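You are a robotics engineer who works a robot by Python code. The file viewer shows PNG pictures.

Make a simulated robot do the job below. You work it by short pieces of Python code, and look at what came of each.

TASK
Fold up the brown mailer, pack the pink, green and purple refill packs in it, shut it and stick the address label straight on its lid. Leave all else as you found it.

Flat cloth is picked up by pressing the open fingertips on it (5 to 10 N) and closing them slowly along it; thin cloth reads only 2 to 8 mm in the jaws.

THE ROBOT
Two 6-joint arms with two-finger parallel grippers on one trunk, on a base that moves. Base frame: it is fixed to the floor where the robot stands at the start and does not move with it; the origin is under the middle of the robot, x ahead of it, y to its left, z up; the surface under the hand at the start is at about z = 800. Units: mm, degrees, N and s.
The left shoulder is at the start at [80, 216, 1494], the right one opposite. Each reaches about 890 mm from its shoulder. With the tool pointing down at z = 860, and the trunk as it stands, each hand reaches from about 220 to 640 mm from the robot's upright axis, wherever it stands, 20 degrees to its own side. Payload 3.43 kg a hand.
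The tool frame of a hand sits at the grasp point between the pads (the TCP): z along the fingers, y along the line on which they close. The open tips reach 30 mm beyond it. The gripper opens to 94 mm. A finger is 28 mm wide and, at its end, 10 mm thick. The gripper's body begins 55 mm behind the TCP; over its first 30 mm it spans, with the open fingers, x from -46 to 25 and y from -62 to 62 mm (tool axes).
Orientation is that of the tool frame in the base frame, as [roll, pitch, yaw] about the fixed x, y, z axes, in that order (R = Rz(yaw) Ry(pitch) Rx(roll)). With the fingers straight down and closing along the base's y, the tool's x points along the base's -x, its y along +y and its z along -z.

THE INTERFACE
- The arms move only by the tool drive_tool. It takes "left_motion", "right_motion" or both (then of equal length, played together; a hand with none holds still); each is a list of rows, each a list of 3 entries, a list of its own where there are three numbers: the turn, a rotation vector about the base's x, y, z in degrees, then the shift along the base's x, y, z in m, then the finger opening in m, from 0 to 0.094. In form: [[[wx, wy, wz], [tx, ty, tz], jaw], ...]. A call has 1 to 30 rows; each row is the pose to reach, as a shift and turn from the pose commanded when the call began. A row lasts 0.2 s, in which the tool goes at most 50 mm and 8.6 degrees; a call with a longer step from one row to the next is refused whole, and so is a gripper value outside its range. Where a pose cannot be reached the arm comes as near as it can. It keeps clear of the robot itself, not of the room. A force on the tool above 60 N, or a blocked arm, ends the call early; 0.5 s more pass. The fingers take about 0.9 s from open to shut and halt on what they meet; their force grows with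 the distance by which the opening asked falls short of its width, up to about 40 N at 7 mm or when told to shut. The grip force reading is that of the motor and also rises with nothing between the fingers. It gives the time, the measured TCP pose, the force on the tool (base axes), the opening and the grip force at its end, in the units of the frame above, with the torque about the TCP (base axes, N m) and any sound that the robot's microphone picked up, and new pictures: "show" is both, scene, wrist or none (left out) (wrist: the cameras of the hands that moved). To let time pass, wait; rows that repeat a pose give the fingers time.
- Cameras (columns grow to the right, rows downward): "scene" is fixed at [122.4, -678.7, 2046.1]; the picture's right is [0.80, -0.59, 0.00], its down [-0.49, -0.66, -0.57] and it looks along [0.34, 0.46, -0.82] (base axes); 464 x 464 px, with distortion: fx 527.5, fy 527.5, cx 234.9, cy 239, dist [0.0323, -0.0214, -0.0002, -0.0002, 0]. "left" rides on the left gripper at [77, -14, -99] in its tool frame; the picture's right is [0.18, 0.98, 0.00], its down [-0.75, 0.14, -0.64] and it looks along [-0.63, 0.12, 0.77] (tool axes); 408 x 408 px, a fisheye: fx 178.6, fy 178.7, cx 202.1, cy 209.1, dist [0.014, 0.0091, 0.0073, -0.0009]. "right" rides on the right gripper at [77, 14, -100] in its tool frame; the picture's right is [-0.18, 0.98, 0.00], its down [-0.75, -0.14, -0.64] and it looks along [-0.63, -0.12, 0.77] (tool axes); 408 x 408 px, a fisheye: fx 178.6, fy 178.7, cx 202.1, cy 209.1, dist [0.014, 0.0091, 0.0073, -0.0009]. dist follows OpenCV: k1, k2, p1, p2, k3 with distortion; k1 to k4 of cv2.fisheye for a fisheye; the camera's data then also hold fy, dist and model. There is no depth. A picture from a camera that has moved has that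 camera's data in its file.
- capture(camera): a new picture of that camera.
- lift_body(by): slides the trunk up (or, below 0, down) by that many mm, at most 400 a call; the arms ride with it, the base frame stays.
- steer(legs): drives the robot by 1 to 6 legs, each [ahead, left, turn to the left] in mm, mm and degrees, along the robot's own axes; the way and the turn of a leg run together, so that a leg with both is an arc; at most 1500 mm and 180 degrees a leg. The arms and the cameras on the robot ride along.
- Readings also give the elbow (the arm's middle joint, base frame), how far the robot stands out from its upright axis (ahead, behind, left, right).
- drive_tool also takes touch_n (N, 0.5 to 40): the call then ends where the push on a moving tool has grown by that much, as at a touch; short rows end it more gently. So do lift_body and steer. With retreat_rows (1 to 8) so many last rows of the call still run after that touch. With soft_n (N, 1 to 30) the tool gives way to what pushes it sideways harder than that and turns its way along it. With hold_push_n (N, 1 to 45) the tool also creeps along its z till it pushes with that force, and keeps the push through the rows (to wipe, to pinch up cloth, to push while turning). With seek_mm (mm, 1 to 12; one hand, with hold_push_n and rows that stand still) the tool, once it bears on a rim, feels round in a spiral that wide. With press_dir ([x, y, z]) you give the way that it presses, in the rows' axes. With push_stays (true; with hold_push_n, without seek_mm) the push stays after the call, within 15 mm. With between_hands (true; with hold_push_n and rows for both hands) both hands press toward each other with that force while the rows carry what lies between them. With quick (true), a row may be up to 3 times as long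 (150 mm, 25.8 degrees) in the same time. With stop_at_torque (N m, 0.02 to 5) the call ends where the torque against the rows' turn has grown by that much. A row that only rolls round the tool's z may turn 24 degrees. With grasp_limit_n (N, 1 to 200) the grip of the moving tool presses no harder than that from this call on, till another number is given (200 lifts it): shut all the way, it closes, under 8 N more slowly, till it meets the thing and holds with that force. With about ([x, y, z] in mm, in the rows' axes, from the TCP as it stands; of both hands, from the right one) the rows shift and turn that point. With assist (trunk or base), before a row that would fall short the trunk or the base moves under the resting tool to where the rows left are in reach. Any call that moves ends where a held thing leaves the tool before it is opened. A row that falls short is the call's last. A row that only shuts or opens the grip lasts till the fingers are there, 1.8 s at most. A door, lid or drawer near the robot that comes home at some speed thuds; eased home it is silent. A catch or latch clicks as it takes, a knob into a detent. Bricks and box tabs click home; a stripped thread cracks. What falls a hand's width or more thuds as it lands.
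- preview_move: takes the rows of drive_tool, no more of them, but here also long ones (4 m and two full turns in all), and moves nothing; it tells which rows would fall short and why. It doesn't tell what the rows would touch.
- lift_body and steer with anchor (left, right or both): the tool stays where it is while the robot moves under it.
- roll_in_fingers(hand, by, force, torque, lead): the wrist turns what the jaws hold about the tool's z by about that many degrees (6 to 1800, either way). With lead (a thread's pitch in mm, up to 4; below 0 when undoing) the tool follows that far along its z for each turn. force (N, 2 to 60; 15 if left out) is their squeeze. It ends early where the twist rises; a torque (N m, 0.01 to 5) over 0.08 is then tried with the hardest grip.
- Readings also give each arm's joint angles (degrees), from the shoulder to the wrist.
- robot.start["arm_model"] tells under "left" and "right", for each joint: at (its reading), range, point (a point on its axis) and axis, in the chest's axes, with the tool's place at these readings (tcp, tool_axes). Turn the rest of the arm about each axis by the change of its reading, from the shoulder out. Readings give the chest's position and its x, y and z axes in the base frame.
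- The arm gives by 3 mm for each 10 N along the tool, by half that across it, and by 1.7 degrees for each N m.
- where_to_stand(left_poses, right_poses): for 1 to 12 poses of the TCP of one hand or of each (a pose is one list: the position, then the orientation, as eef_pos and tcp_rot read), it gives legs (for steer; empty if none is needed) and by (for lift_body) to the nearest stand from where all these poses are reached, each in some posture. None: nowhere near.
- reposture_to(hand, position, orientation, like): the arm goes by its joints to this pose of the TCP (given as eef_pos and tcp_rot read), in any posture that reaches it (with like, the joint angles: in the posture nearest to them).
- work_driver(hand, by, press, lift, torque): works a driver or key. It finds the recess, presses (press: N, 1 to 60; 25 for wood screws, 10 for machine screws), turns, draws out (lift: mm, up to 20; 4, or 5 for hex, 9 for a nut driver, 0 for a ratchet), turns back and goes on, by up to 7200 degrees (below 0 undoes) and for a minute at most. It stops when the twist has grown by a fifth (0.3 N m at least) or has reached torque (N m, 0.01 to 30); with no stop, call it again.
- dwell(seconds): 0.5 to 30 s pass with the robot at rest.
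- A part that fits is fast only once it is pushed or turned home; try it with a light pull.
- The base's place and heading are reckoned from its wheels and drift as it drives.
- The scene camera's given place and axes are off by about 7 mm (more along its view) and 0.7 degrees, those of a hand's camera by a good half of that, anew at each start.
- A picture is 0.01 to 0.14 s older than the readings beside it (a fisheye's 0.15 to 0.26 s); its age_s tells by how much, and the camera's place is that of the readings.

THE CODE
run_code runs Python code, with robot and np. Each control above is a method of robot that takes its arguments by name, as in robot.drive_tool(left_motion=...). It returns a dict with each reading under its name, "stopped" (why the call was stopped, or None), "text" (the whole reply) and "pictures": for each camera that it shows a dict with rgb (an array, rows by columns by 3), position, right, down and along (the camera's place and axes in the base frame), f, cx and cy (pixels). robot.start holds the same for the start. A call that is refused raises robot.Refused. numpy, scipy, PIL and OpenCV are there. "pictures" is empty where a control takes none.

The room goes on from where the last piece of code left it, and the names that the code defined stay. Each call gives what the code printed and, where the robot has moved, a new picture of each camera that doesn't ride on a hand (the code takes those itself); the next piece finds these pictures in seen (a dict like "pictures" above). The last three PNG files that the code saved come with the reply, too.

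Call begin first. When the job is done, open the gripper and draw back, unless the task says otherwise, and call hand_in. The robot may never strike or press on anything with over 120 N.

Request:
begin()

```text
The code runs in /workdir/runs/start0.
clock: 0.0
left_eef_pos: [545.3, 368.7, 984.7]
left_tcp_rot: [-180.0, -0.1, -180.0]
left_contact_force: [0.6, 0.4, 0.3]
left_wrist_torque: [0.0, -0.01, -0.01]
left_width: 94.0
left_gripper_force: 0.0
left_joint angles: [18.1, 22.2, 0.0, 77.7, 0.0, -99.9, -18.1]
left_elbow: [243.7, 267.1, 1175.2]
right_eef_pos: [542.7, -142.9, 1064.3]
right_tcp_rot: [180.0, 0.0, -179.9]
right_contact_force: [-0.4, 0.3, -0.3]
right_wrist_torque: [-0.01, 0.02, -0.03]
right_width: 93.9
right_gripper_force: 0.1
right_joint angles: [-8.9, 21.0, 0.0, 94.2, 0.0, -115.2, 8.9]
right_elbow: [242.0, -190.7, 1169.0]
trunk travel left (down, up): [-825.0, 15.0]
robot x, y, heading: [1.1, -2.7, -0.1]
stands out: [594.0, 332.0, 430.0, 304.0]
chest position: [0.1, 0.9, 1495.1]
chest axes: [[1.0, 0.0, -0.0003], [0.0, 1.0, 0.0], [0.0003, 0.0, 1.0]]
at 0 s; pictures: scene
```

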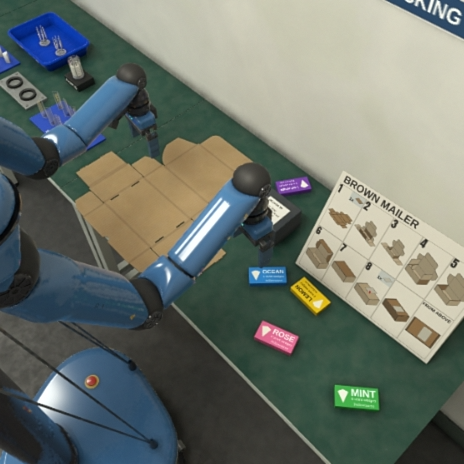

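```python
import numpy as np, cv2
from PIL import Image
print(robot.start.keys())
print(robot.start['arm_model'])
def save(p,name,scale=2):
    im=Image.fromarray(p['rgb']); im=im.resize((im.width*scale,im.height*scale),Image.BICUBIC); im.save(name)
for c in ['scene','left','right']:
    r=robot.capture(camera=c)
    p=r['pictures'][c]
    print({k:v for k,v in p.items() if k!='rgb'})
    save(p,c+'.png')
```

```text
dict_keys(['stopped', 'text', 'clock', 'left_eef_pos', 'left_tcp_rot', 'left_contact_force', 'left_wrist_torque', 'left_width', 'left_gripper_force', 'left_joint angles', 'left_elbow', 'right_eef_pos', 'right_tcp_rot', 'right_contact_force', 'right_wrist_torque', 'right_width', 'right_gripper_force', 'right_joint angles', 'right_elbow', 'trunk travel left (down, up)', 'robot x, y, heading', 'stands out', 'chest position', 'chest axes', 'pictures', 'arm_model'])
{'left': {'at': [18.09, 22.2, 0.0, 77.71, 0.0, -99.91, -18.09], 'range': [[-107.0, 107.0], [-66.0, 124.0], [0.0, 0.0], [2.0, 147.0], [-164.0, 164.0], [-115.0, 115.0], [-172.0, 172.0]], 'point': [[79.6, 215.6, 102.1], [79.6, 215.6, 0.2], [118.7, 228.3, -100.4], [242.4, 268.7, -321.3], [343.7, 301.8, -340.2], [545.8, 367.9, -303.0], [545.9, 367.9, -373.0]], 'axis': [[-0.0003, 0.0, 1.0], [0.3105, -0.9506, 0.0], [0.0, 0.0, 0.0], [0.3105, -0.9506, 0.0], [-0.9363, -0.3059, -0.1724], [0.3105, -0.9506, 0.0], [-0.0003, -0.0001, 1.0]], 'slides': [False, False, False, False, False, False, False], 'tcp': [545.9, 367.9, -508.0], 'tool_axes': [[-1.0, 0.0, -0.0003], [0.0, 1.0, 0.0001], [0.0003, 0.0001, -1.0]]}, 'right': {'at': [-8.9, 20.99, 0.0, 94.19, 0.0, -115.17, 8.9], 'range': [[-107.0, 107.0], [-66.0, 124.0], [0.0, 0.0], [2.0, 147.0], [-164.0, 164.0], [-115.0, 115.0], [-172.0, 172.0]], 'point': [[79.6, -215.7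, 102.1], [79.6, -215.7, 0.2], [118.1, -209.7, -101.3], [242.1, -190.3, -324.9], [348.5, -173.6, -315.1], [541.6, -143.4, -223.2], [541.6, -143.4, -293.2]], 'axis': [[0.0003, 0.0, -1.0], [0.1547, -0.988, 0.0], [0.0, 0.0, 0.0], [0.1547, -0.988, 0.0], [0.894, 0.14, 0.4257], [0.1547, -0.988, 0.0], [0.0005, 0.0001, -1.0]], 'slides': [False, False, False, False, False, False, False], 'tcp': [541.7, -143.3, -428.2], 'tool_axes': [[-1.0, 0.0, -0.0005], [0.0, 1.0, 0.0001], [0.0005, 0.0001, -1.0]]}}
{'position': array([ 122.4, -678.7, 2046.1]), 'right': array([ 0.804 , -0.5947,  0.    ]), 'down': array([-0.4872, -0.6586, -0.5735]), 'along': array([ 0.341 ,  0.461 , -0.8192]), 'f': 527.5, 'cx': 234.9, 'cy': 239.0, 'fy': 527.5, 'dist': array([ 0.0323, -0.0214, -0.0002, -0.0002,  0.    ]), 'model': 'radial', 'age_s': 0.079}
{'position': array([ 469.8,  353.1, 1084.6]), 'right': array([-0.1838,  0.983 , -0.0022]), 'down': array([0.7525, 0.1422, 0.6429]), 'along': array([ 0.6323,  0.1165, -0.7659]), 'f': 178.6, 'cx': 202.1, 'cy': 209.1, 'fy': 178.7, 'dist': array([ 0.014 ,  0.0091,  0.0073, -0.0009]), 'model': 'fisheye', 'age_s': 0.254}
{'position': array([ 466.6, -127.8, 1164.5]), 'right': array([1.842e-01, 9.829e-01, 5.000e-04]), 'down': array([ 0.7542, -0.1416,  0.6412]), 'along': array([ 0.6303, -0.1177, -0.7674]), 'f': 178.6, 'cx': 202.1, 'cy': 209.1, 'fy': 178.7, 'dist': array([ 0.014 ,  0.0091,  0.0073, -0.0009]), 'model': 'fisheye', 'age_s': 0.252}
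at 0 s; pictures: scene.png, left.png, right.png
```

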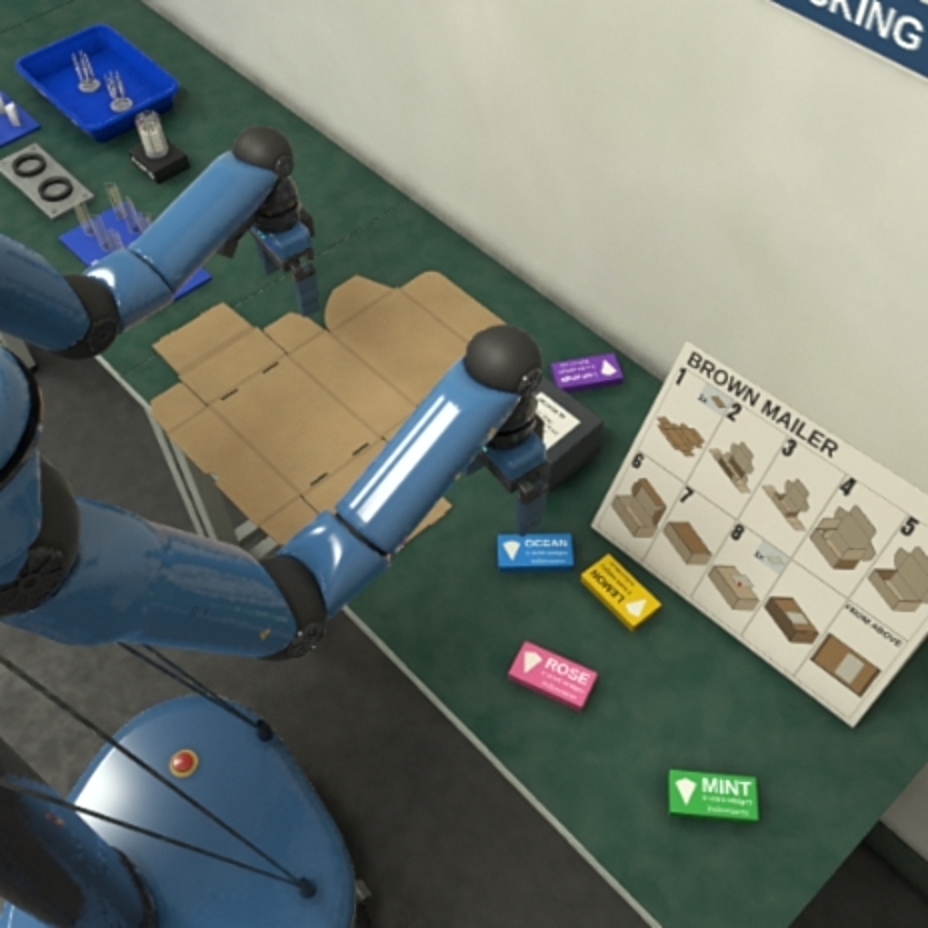

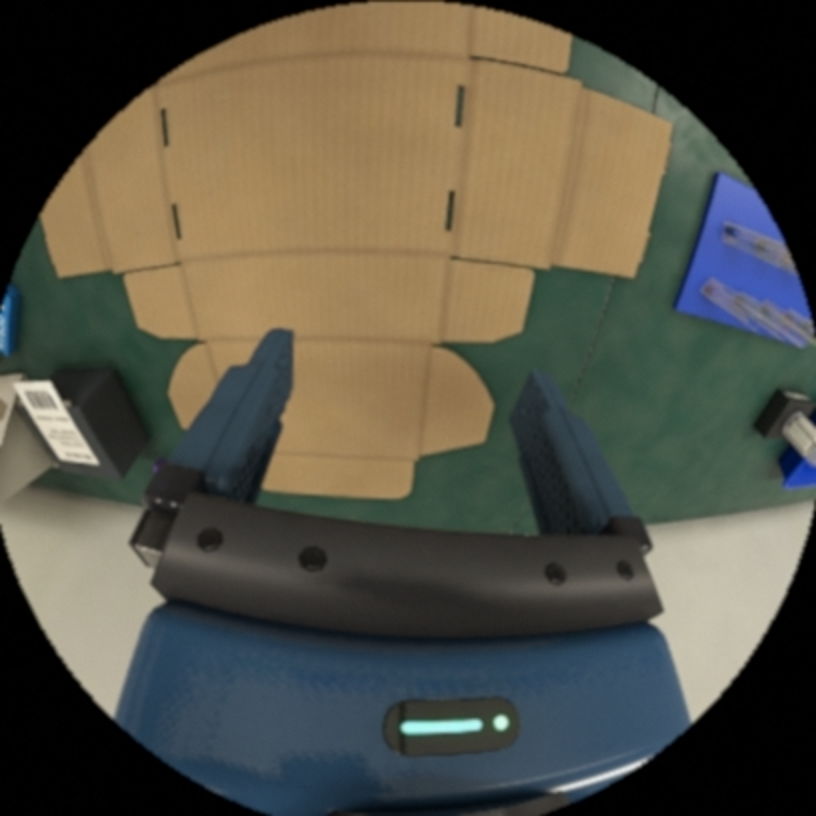

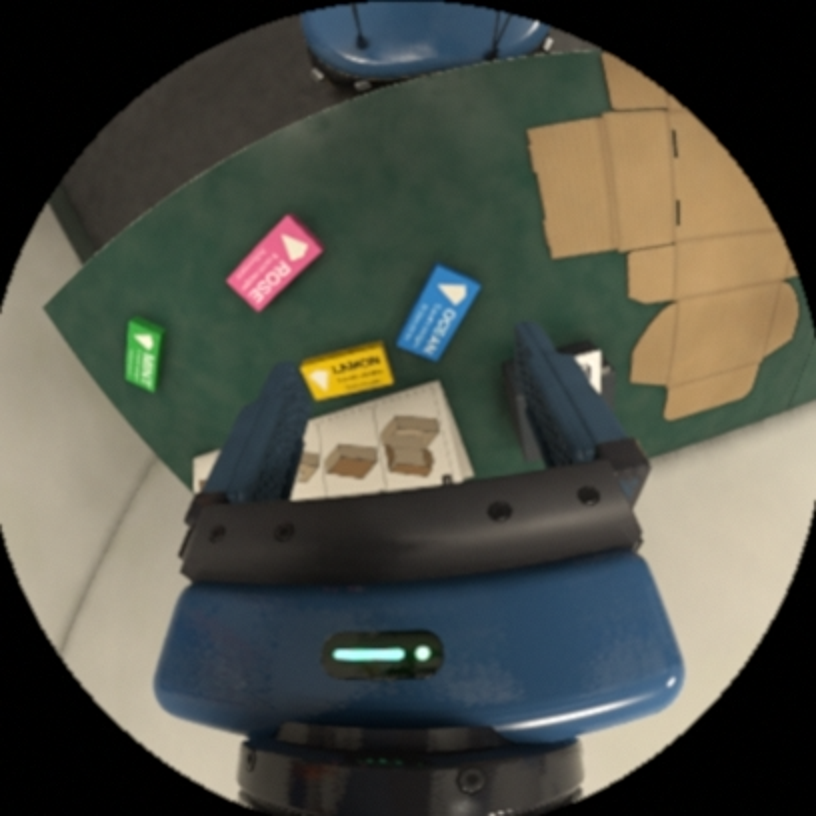

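```python
from scipy.spatial.transform import Rotation as Ro
import time
def proj(p,P):
    P=np.atleast_2d(np.asarray(P,float)); d=P-p['position']
    x=d@p['right']; y=d@p['down']; z=d@p['along']; k=p['dist']
    if p['model']=='fisheye':
        r=np.hypot(x,y); th=np.arctan2(r,z)
        td=th*(1+k[0]*th**2+k[1]*th**4+k[2]*th**6+k[3]*th**8)
        s=td/np.maximum(r,1e-9); u=x*s; v=y*s
        bad=th>1.35
    else:
        a=x/z;b=y/z;r2=a*a+b*b;g=1+k[0]*r2+k[1]*r2**2+k[4]*r2**3
        u=a*g+2*k[2]*a*b+k[3]*(r2+2*a*a); v=b*g+k[2]*(r2+2*b*b)+2*k[3]*a*b
        bad=(z<=0)|(r2>1.5)
    out=np.stack([p['f']*u+p['cx'],p['fy']*v+p['cy']],1); out[bad]=-100
    return out
def ray(p,uv):
    uv=np.atleast_2d(np.asarray(uv,float)).reshape(-1,1,2)
    K=np.array([[p['f'],0,p['cx']],[0,p['fy'],p['cy']],[0,0,1]])
    if p['model']=='fisheye': n=cv2.fisheye.undistortPoints(uv,K,np.array(p['dist'],float))
    else: n=cv2.undistortPoints(uv,K,np.array(p['dist'],float))
    n=n.reshape(-1,2)
    d=n[:,:1]*p['right']+n[:,1:]*p['down']+p['along']
    return d/np.linalg.norm(d,axis=1,keepdims=True)
def onz(p,uv,z=800):
    d=ray(p,uv); t=(z-p['position'][2])/d[:,2]
    return p['position']+d*t[:,None]
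def topdown(p,x0,x1,y0,y1,z=800,s=1.5,name=None,grid=50):
    # picture: up = +x, left = +y
    H=int((x1-x0)*s);W=int((y1-y0)*s)
    X,Y=np.meshgrid(x1-np.arange(H)/s,y1-np.arange(W)/s,indexing='ij')
    uv=proj(p,np.stack([X.ravel(),Y.ravel(),np.full(X.size,z)],1)).astype(np.float32)
    im=cv2.remap(p['rgb'],uv[:,0].reshape(H,W),uv[:,1].reshape(H,W),cv2.INTER_CUBIC)
    if grid:
        ov=im.copy()
        for x in np.arange(np.ceil(x0/grid)*grid,x1+1,grid):
            r=int(round((x1-x)*s)); cv2.line(ov,(0,r),(W,r),(255,255,255),1)
        for y in np.arange(np.ceil(y0/grid)*grid,y1+1,grid):
            c=int(round((y1-y)*s)); cv2.line(ov,(c,0),(c,H),(255,255,255),1)
        im=cv2.addWeighted(im,0.75,ov,0.25,0)
        for x in np.arange(np.ceil(x0/grid)*grid,x1+1,grid):
            r=int(round((x1-x)*s)); cv2.putText(im,str(int(x)),(2,r-2),0,0.4,(255,255,0),1)
        for y in np.arange(np.ceil(y0/grid)*grid,y1+1,grid):
            c=int(round((y1-y)*s)); cv2.putText(im,str(int(y)),(c+2,12),0,0.4,(255,255,0),1)
    if name: Image.fromarray(im).save(name)
    return im
def cap(c): return robot.capture(camera=c)['pictures'][c]
ps,pl,pr=cap('scene'),cap('left'),cap('right')
topdown(ps,200,950,-650,700,s=0.9,name='a.png')
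topdown(pl,250,850,-50,600,s=1.5,name='b.png')
im=Image.fromarray(ps['rgb'][160:370,290:464]).resize((174*5,210*5),Image.LANCZOS); im.save('c.png')
```

```text
at 0 s; pictures: a.png, b.png, c.png
```

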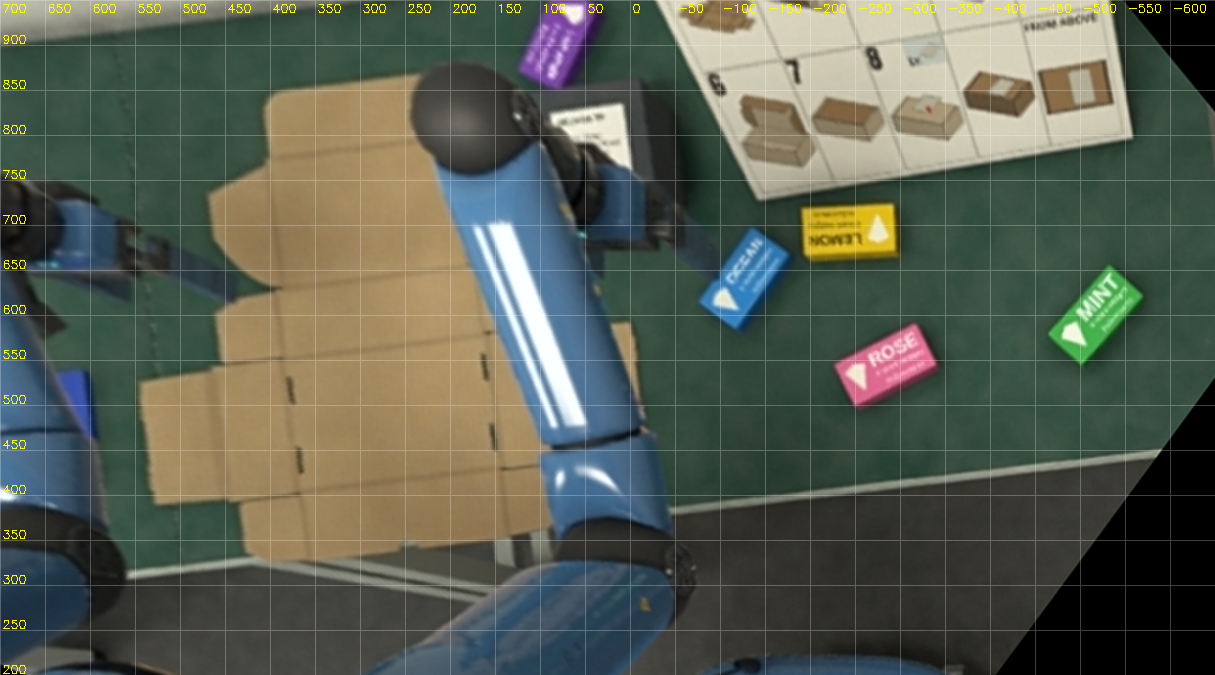

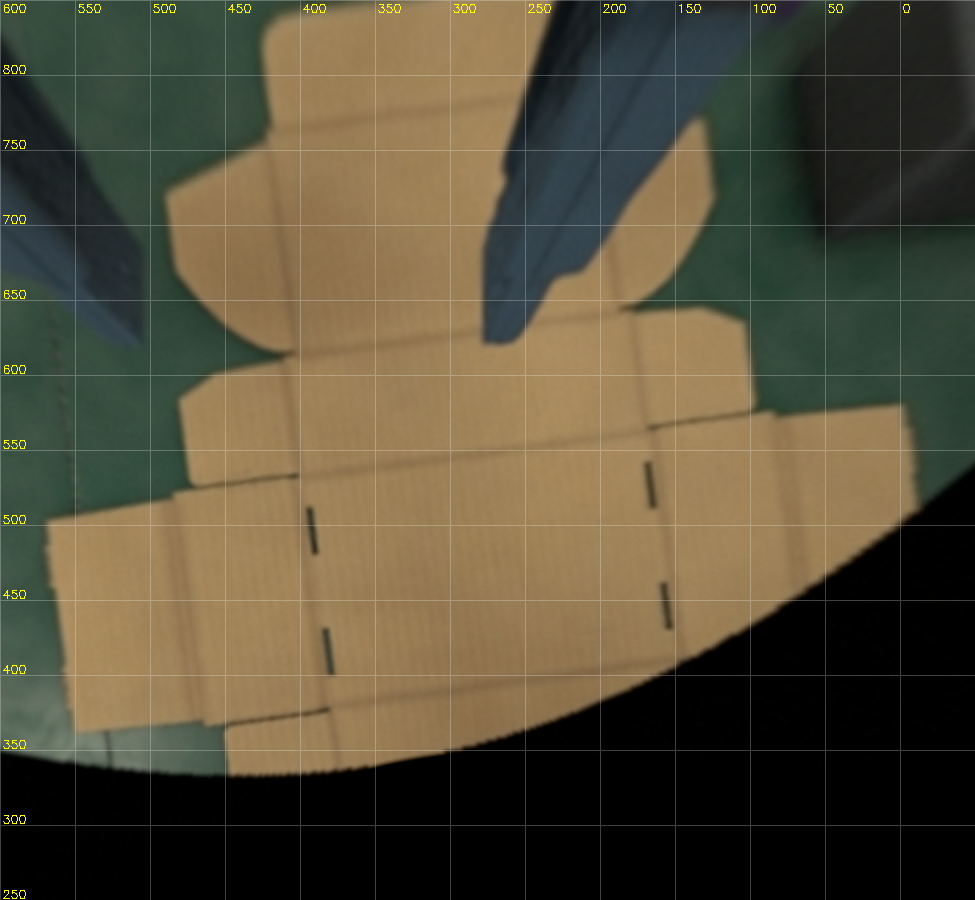

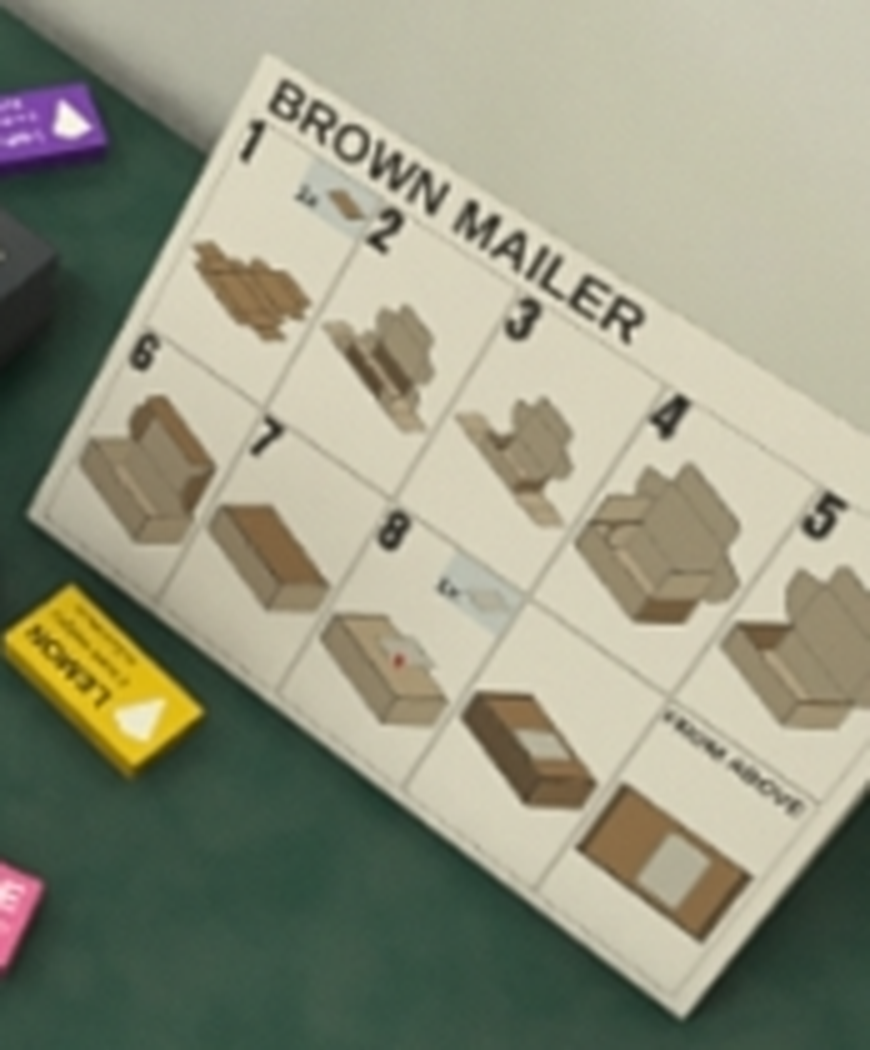

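```python
S={'r':robot.start}
LOG=[]
def upd(r):
    S['r']=r; return r
def pos(h): return np.array(S['r'][h+'_eef_pos'],float)
def rot(h): return Ro.from_euler('xyz',S['r'][h+'_tcp_rot'],degrees=True).as_matrix()
JAW={'left':0.094,'right':0.094}
def frame(z,y):
    z=np.array(z,float); z/=np.linalg.norm(z); y=np.array(y,float); y=y-z*(y@z); y/=np.linalg.norm(y)
    return np.stack([np.cross(y,z),y,z],1)
def eul(R): return [float(v) for v in Ro.from_matrix(R).as_euler('xyz',degrees=True)]
def Rax(ax,deg):
    ax=np.array(ax,float); return Ro.from_rotvec(ax/np.linalg.norm(ax)*np.radians(deg)).as_matrix()
DOWN=frame([0,0,-1],[0,1,0])
def st(r=None,hs=('left','right')):
    r=r or S['r']
    for h in hs:
        print(h[0].upper(),'p',r[h+'_eef_pos'],'rot',r[h+'_tcp_rot'],'F',r[h+'_contact_force'],'w',r[h+'_width'],'g',r[h+'_gripper_force'],'j',np.round(r[h+'_joint angles']).astype(int).tolist())
    extra=[l for l in r['text'].split('\n') if not any(l.startswith(k) for k in ('left_','right_','clock','trunk travel','robot x','stands out','chest'))]
    if r.get('stopped') or extra: print('  stopped:',r.get('stopped'),'|',' / '.join(extra))
def densify(h,wps,step,astep,p0=None,R0=None):
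    # wps: list of (pos,R,jaw mm) ; returns absolute poses
    p=pos(h) if p0 is None else p0; R=rot(h) if R0 is None else R0; j=JAW[h]; out=[]
    for (p1,R1,j1) in wps:
        p1=p if p1 is None else np.array(p1,float); R1=R if R1 is None else R1; j1=j if j1 is None else j1/1000
        rv=Ro.from_matrix(R1@R.T).as_rotvec()
        n=max(1,int(np.ceil(np.linalg.norm(p1-p)/step)),int(np.ceil(np.degrees(np.linalg.norm(rv))/astep)))
        for i in range(1,n+1):
            t=i/n; out.append((p+(p1-p)*t,Ro.from_rotvec(rv*t).as_matrix()@R,j1))
        p,R,j=p1,R1,j1
    return out
def torows(poses,p0,R0):
    return [[np.degrees(Ro.from_matrix(R@R0.T).as_rotvec()).tolist(),((p-p0)/1000).tolist(),float(j)] for p,R,j in poses]
CMD={'left':None,'right':None}
def cmd(h):
    return CMD[h] if CMD[h] is not None else (pos(h),rot(h))
def path(h,wps,step=35,astep=7,quiet=False,**kw):
    p0,R0=cmd(h); poses=densify(h,wps,step,astep,p0,R0)
    for i in range(0,len(poses),30):
        ch=poses[i:i+30]; p0,R0=cmd(h)
        r=upd(robot.drive_tool(**{h+'_motion':torows(ch,p0,R0)},**kw))
        JAW[h]=ch[-1][2]
        if r['stopped'] or any(k in kw for k in ('soft_n','hold_push_n')) or 'short' in r['text']:
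            CMD[h]=None
            if r['stopped']: break
        else: CMD[h]=(ch[-1][0],ch[-1][1])
    if not quiet: st(r,(h,))
    return r
def go(h,p=None,R=None,jaw=None,**kw): return path(h,[(p,R,jaw)],**kw)
def prev(h,wps,step=45,astep=8):
    p0,R0=cmd(h); poses=densify(h,wps,step,astep,p0,R0)
    if len(poses)>30: poses=densify(h,wps,1e4,179,p0,R0)
    return robot.preview_move(**{h+'_motion':torows(poses,p0,R0)})['text']
def saveup(p,name,scale=2.4):
    im=Image.fromarray(p['rgb'][::-1,::-1]); im=im.resize((int(im.width*scale),int(im.height*scale)),Image.BICUBIC); im.save(name)
def pinhole(p,target,up=(0,0,1),fov=70,W=900,name=None):
    a=np.array(target,float)-p['position']; a/=np.linalg.norm(a); r=np.cross(a,up); r/=np.linalg.norm(r); d=np.cross(a,r)
    f=W/2/np.tan(np.radians(fov/2)); U,V=np.meshgrid(np.arange(W)-W/2,np.arange(W)-W/2)
    D=a+U.reshape(-1,1)/f*r+V.reshape(-1,1)/f*d
    uv=proj(p,p['position']+D*100).astype(np.float32)
    im=cv2.remap(p['rgb'],uv[:,0].reshape(W,W),uv[:,1].reshape(W,W),cv2.INTER_CUBIC)
    if name: Image.fromarray(im).save(name)
    return im
Rc=frame([0.75,0.0,-0.66],[0,1,0])
print(prev('right',[([700,-260,1060],Rc,None)]))
r=go('right',[700,-260,1060],Rc)
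p=cap('right'); saveup(p,'a.png')
```

```text
every row is in reach
R p [698.7, -261.5, 1060.8] rot [179.8, 48.7, 179.6] F [-0.2, -0.8, -0.5] w 93.9 g 0.0 j [6, 18, 0, 85, 5, -54, -6]
  stopped: None | right joints allow a turn about the tool's z of: [180.0, -160.0]
at 2 s; pictures: scene, a.png
```

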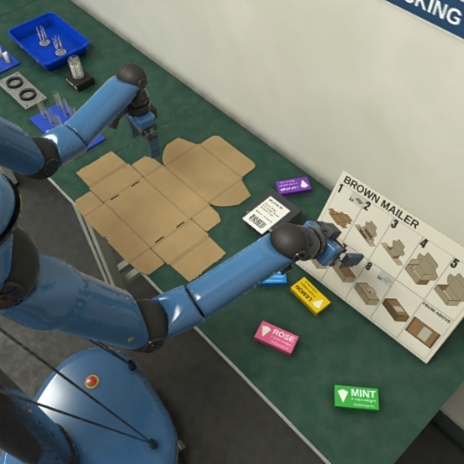

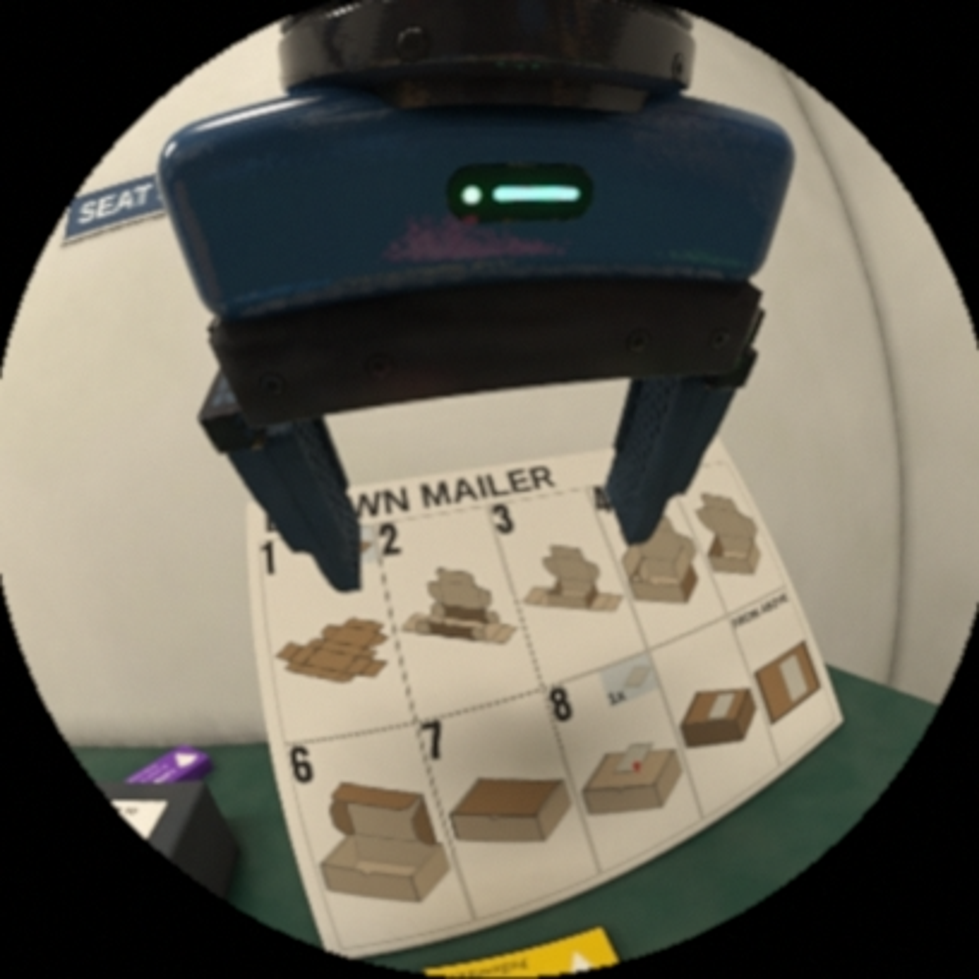

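```python
def tri(obs):
    A=np.zeros((3,3));b=np.zeros(3);ds=[]
    for p,uv in obs:
        d=ray(p,uv)[0];M=np.eye(3)-np.outer(d,d);A+=M;b+=M@p['position'];ds.append((M,p['position']))
    X=np.linalg.solve(A,b); return np.round(X,1),[round(float(np.linalg.norm(M@(X-c))),1) for M,c in ds]
def U(u,v,s=2.4): return (407.5-u/s,407.5-v/s)
ps=seen['scene']
print(tri([(ps,(296,263)),(p,U(338,955))]))
print(tri([(ps,(427,363)),(p,U(843,720))]))
print(tri([(ps,(344,171)),(p,U(247,503))]))
topdown(ps,250,950,-100,650,z=810,s=1.4,name='a.png')
Image.fromarray(ps['rgb'][110:300,60:320]).resize((260*4,190*4),Image.LANCZOS).save('b.png')
print(r['text'])
```

```text
(array([835.6, -49.2, 586. ]), [3.6, 3.6])
(array([ 797.8, -559.7,  796.9]), [3.4, 3.4])
(array([ 870.8, -111.5, 1063.1]), [9.6, 9.6])
clock: 2.0
left_eef_pos: [545.5, 368.7, 984.3]
left_tcp_rot: [-180.0, -0.1, -180.0]
left_contact_force: [-0.6, 0.0, -0.3]
left_wrist_torque: [0.01, -0.01, 0.0]
left_width: 94.0
left_gripper_force: 0.1
left_joint angles: [18.1, 22.2, 0.0, 77.6, 0.0, -99.8, -18.1]
left_elbow: [243.7, 267.1, 1175.2]
right_eef_pos: [698.7, -261.5, 1060.8]
right_tcp_rot: [179.8, 48.7, 179.6]
right_contact_force: [-0.2, -0.8, -0.5]
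right_wrist_torque: [-0.01, -0.01, 0.01]
right_width: 93.9
right_gripper_force: 0.0
right_joint angles: [5.6, 18.4, 0.0, 84.6, 5.0, -54.5, -6.3]
right_elbow: [230.6, -229.8, 1163.4]
right joints allow a turn about the tool's z of: [180.0, -160.0]
trunk travel left (down, up): [-825.0, 15.0]
robot x, y, heading: [1.1, -2.7, -0.1]
stands out: [731.0, 332.0, 430.0, 324.0]
chest position: [-0.1, 0.9, 1495.1]
chest axes: [[1.0, 0.0, -0.0001], [0.0, 1.0, -0.0001], [0.0001, 0.0001, 1.0]]
at 2 s; pictures: a.png, b.png
```

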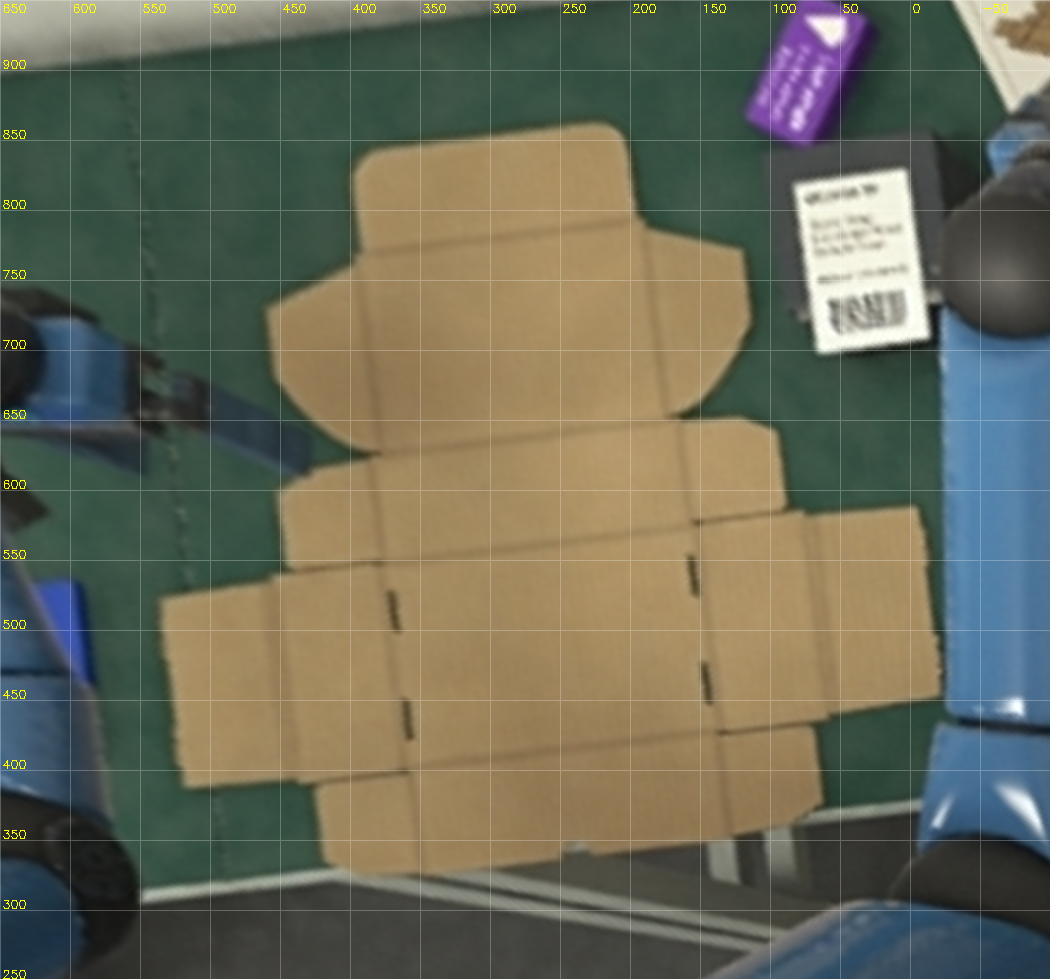

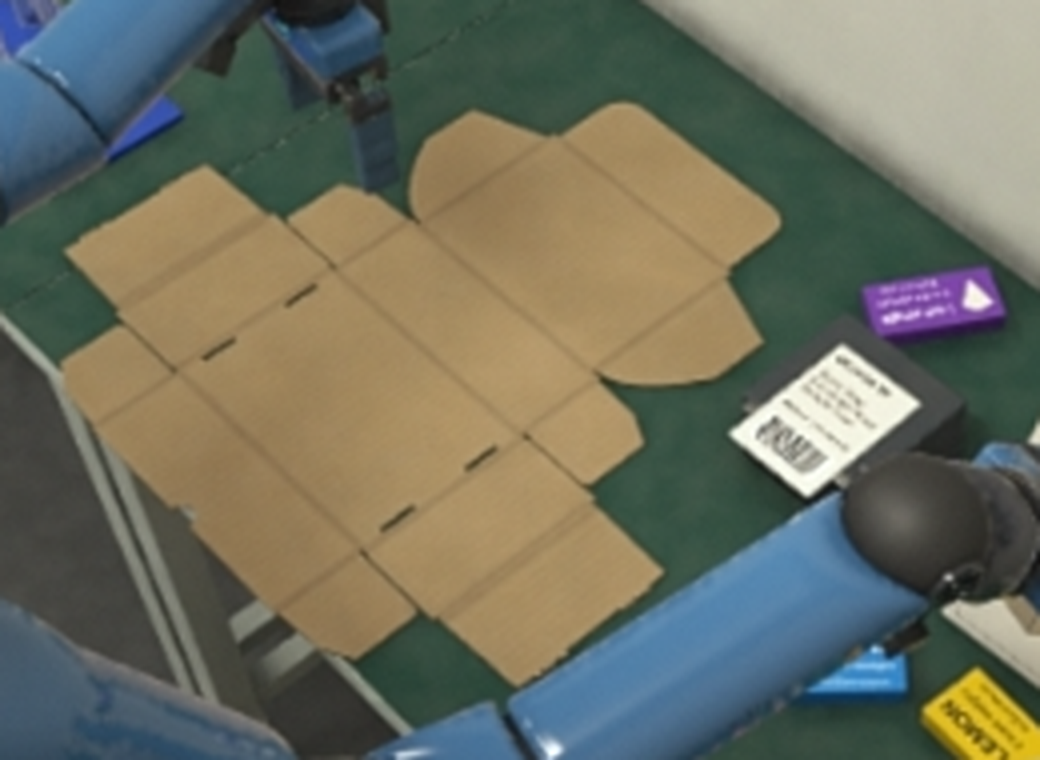

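```python
A=np.array([730,-140,800.]);B=np.array([797,-558,800.]);C=np.array([862,-118,1062.])
def planeview(p,O,ex,ey,w,h,s=2.2):
    Uu,Vv=np.meshgrid(np.arange(int(w*s))/s,h-np.arange(int(h*s))/s)
    uv=proj(p,O+Uu.reshape(-1,1)*ex+Vv.reshape(-1,1)*ey).astype(np.float32)
    return cv2.remap(p['rgb'],uv[:,0].reshape(Uu.shape),uv[:,1].reshape(Uu.shape),cv2.INTER_CUBIC)
ex=(B-A)/np.linalg.norm(B-A); ey=(C-A); ey-=ex*(ey@ex); ey/=np.linalg.norm(ey)
Rc=frame([0.95,0.12,-0.25],[-0.15,1,0])
r=go('right',[775,-260,1110],Rc)
p1=cap('right'); Image.fromarray(planeview(p1,A-20*ex-10*ey,ex,ey,460,330,2.6)).save('a.png')
r=go('right',[795,-420,1105],Rc)
p2=cap('right'); Image.fromarray(planeview(p2,A-20*ex-10*ey,ex,ey,460,330,2.6)).save('b.png')
```

```text
R p [774.4, -260.8, 1112.4] rot [-178.2, 75.1, -170.8] F [-0.5, 0.5, -0.4] w 93.9 g 0.1 j [8, 24, 0, 70, 39, -24, -41]
  stopped: None | right joints allow a turn about the tool's z of: [210.0, -130.0]
R p [792.3, -420.0, 1107.1] rot [-178.2, 75.1, -170.8] F [0.0, 0.4, 0.0] w 93.9 g 0.0 j [24, 38, 0, 45, 73, -32, -79]
  stopped: None | right joints allow a turn about the tool's z of: [250.0, -90.0]
at 5 s; pictures: scene, a.png, b.png
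```

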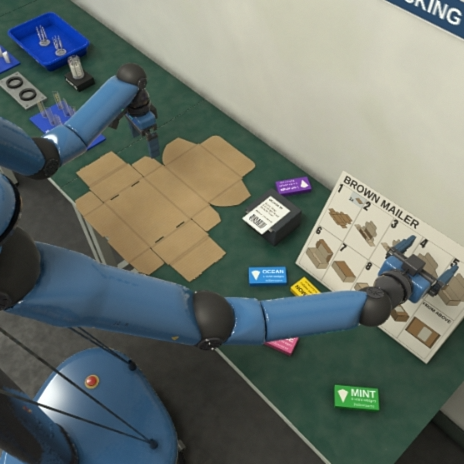

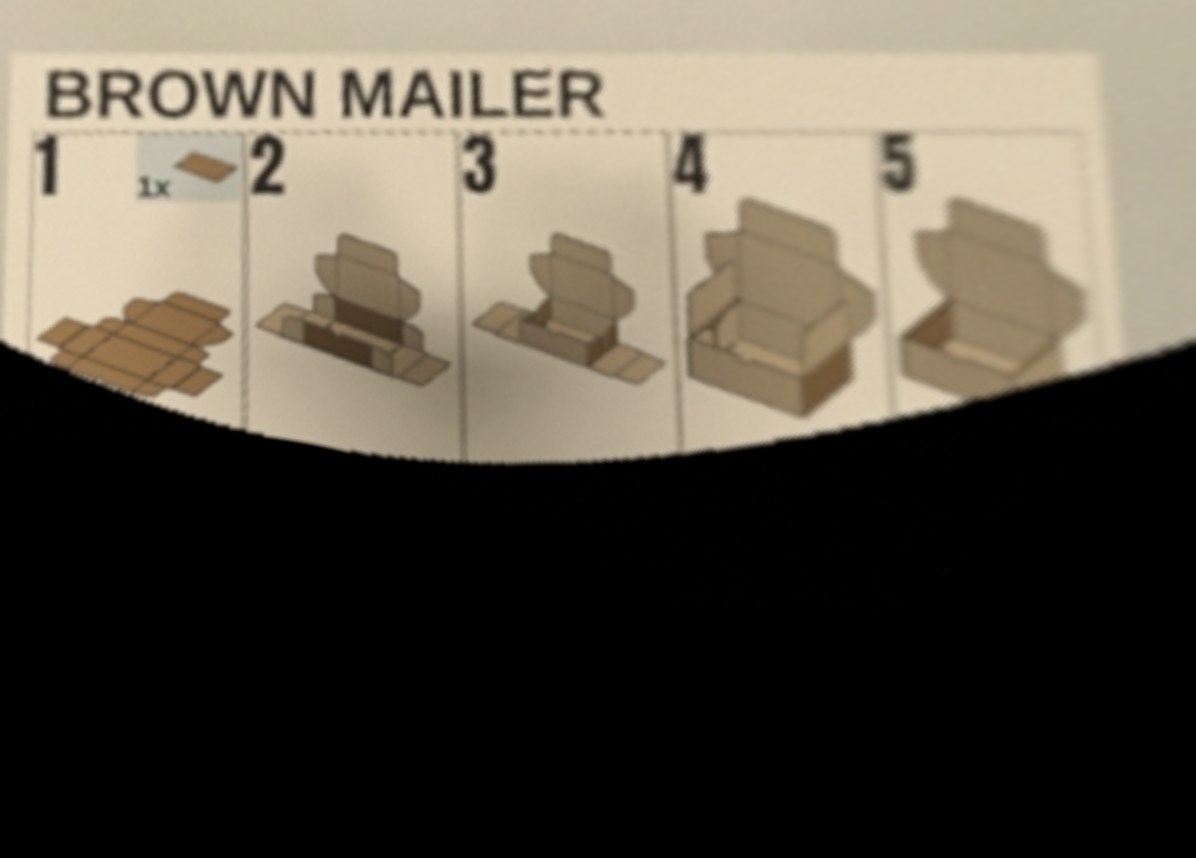

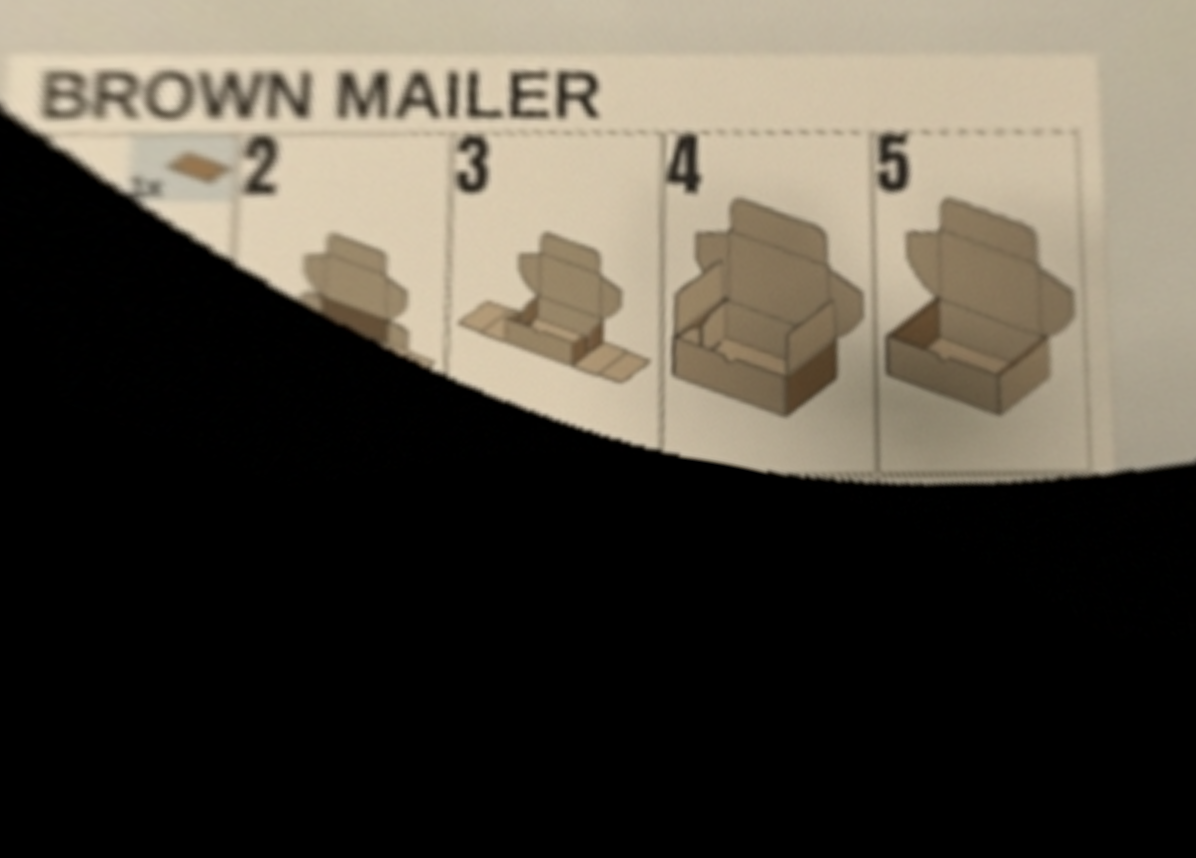

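```python
Rc2=frame([0.8,0.12,-0.58],[-0.15,1,0])
r=path('right',[([720,-430,1080],Rc2,None),([735,-440,985],Rc2,None)])
p3=cap('right'); Image.fromarray(planeview(p3,A-20*ex-10*ey,ex,ey,460,180,2.8)).save('b.png')
r=go('right',[708,-250,985],Rc2)
p4=cap('right'); Image.fromarray(planeview(p4,A-20*ex-10*ey,ex,ey,460,180,2.8)).save('a.png')
r=go('right',[560,-120,1060],DOWN)
```

```text
R p [734.1, -439.2, 985.6] rot [179.7, 54.4, -172.0] F [-0.2, -0.2, -0.8] w 93.9 g 0.0 j [27, 39, 0, 33, 53, -36, -69]
  stopped: None | right joints allow a turn about the tool's z of: [240.0, -100.0]
R p [706.9, -249.4, 985.1] rot [179.8, 54.4, -172.0] F [0.7, 0.4, -0.1] w 93.9 g 0.0 j [7, 19, 0, 68, 22, -35, -28]
  stopped: None | right joints allow a turn about the tool's z of: [200.0, -140.0]
R p [559.0, -119.7, 1062.4] rot [180.0, 0.2, 180.0] F [-0.4, 0.3, -0.7] w 93.9 g 0.1 j [-11, 24, 0, 89, 0, -113, 11]
  stopped: None | right joints allow a turn about the tool's z of: [160.0, -180.0]
at 11 s; pictures: scene, b.png, a.png
```

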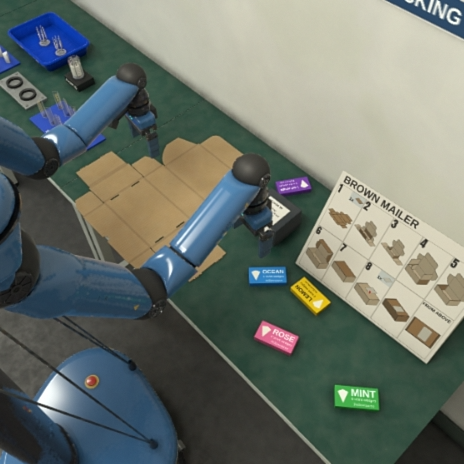

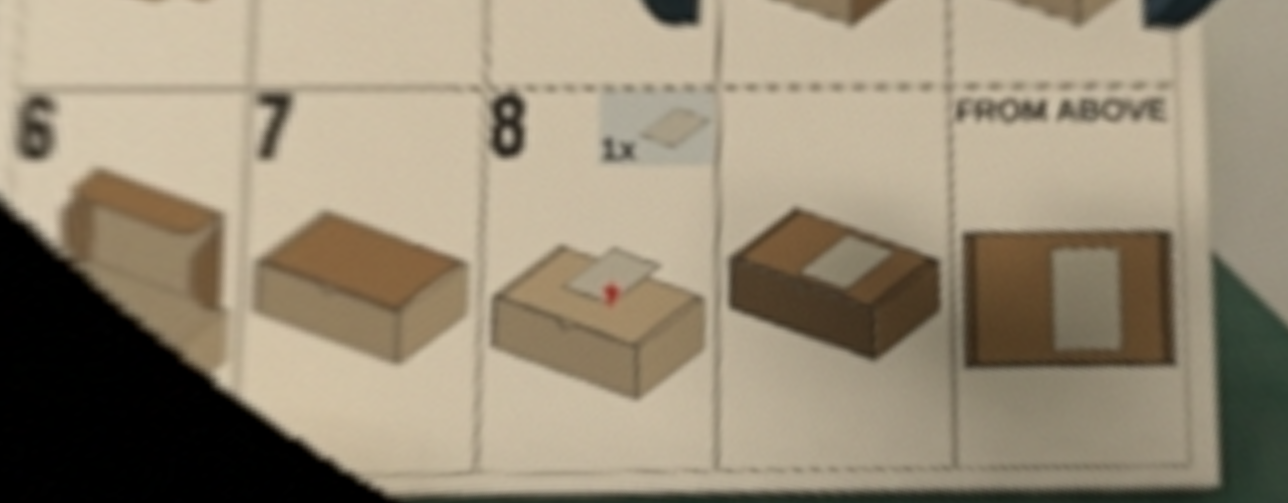

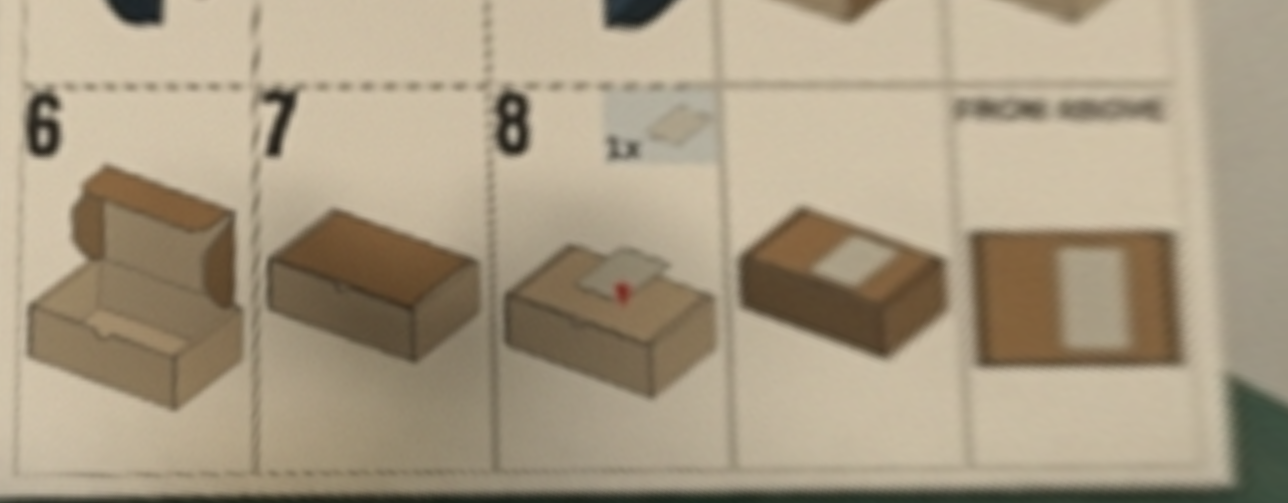

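```python
S0=cap('scene')
r=go('left',[520,200,1060],DOWN)
r=go('right',[520,-200,1060],DOWN)
S0b=cap('scene')
r=upd(robot.steer(legs=[[-10,200,0],[0,0,7.3]])); CMD={'left':None,'right':None}
print(r['text'])
pl,pr=cap('left'),cap('right')
saveup(pl,'a.png',2);saveup(pr,'b.png',2)
```

```text
L p [523.2, 207.6, 1054.8] rot [179.9, 0.3, -180.0] F [-1.1, -0.5, 0.1] w 94.0 g 0.0 j [-1, 17, 0, 99, 0, -115, 1]
  stopped: None | left hand out of reach, approached as far as the arm can: row 6 (row 6: joint 5 at its end (1 is at the shoulder); short by 11.0 mm and 0.0 degrees) / left joints allow a turn about the tool's z of: [170.0, -170.0]
R p [534.3, -172.5, 1059.2] rot [179.9, 0.0, -179.9] F [0.5, 0.3, 0.4] w 93.9 g 0.1 j [-5, 19, 0, 97, 0, -115, 5]
  stopped: None | right hand out of reach, approached as far as the arm can: row 3 (row 3: joint 5 at its end (1 is at the shoulder); short by 30.0 mm and 0.0 degrees) / right joints allow a turn about the tool's z of: [160.0, -170.0]
clock: 16.1
left_eef_pos: [482.3, 468.2, 1054.7]
left_tcp_rot: [179.9, 0.6, -172.7]
left_contact_force: [-0.3, 0.1, 0.9]
left_wrist_torque: [-0.01, 0.01, -0.03]
left_width: 94.0
left_gripper_force: 0.2
left_joint angles: [-0.9, 16.5, 0.0, 99.0, 0.0, -115.1, 0.9]
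left_elbow: [177.2, 437.0, 1155.5]
right_eef_pos: [541.3, 92.2, 1059.7]
right_tcp_rot: [179.8, 0.0, -172.6]
right_contact_force: [-0.3, -0.6, -0.1]
right_wrist_torque: [-0.02, 0.03, -0.01]
right_width: 93.9
right_gripper_force: 0.0
right_joint angles: [-5.4, 18.8, 0.0, 96.5, 0.2, -115.3, 5.4]
right_elbow: [246.4, 28.0, 1166.1]
trunk travel left (down, up): [-825.0, 15.0]
robot x, y, heading: [-11.0, 199.1, 7.4]
stands out: [579.0, 345.0, 342.0, 340.0]
chest position: [-8.2, 195.5, 1493.9]
chest axes: [[0.9919, 0.127, -0.0003], [-0.127, 0.9919, 0.0026], [0.0006, -0.0026, 1.0]]
at 16 s; pictures: scene, a.png, b.png
```

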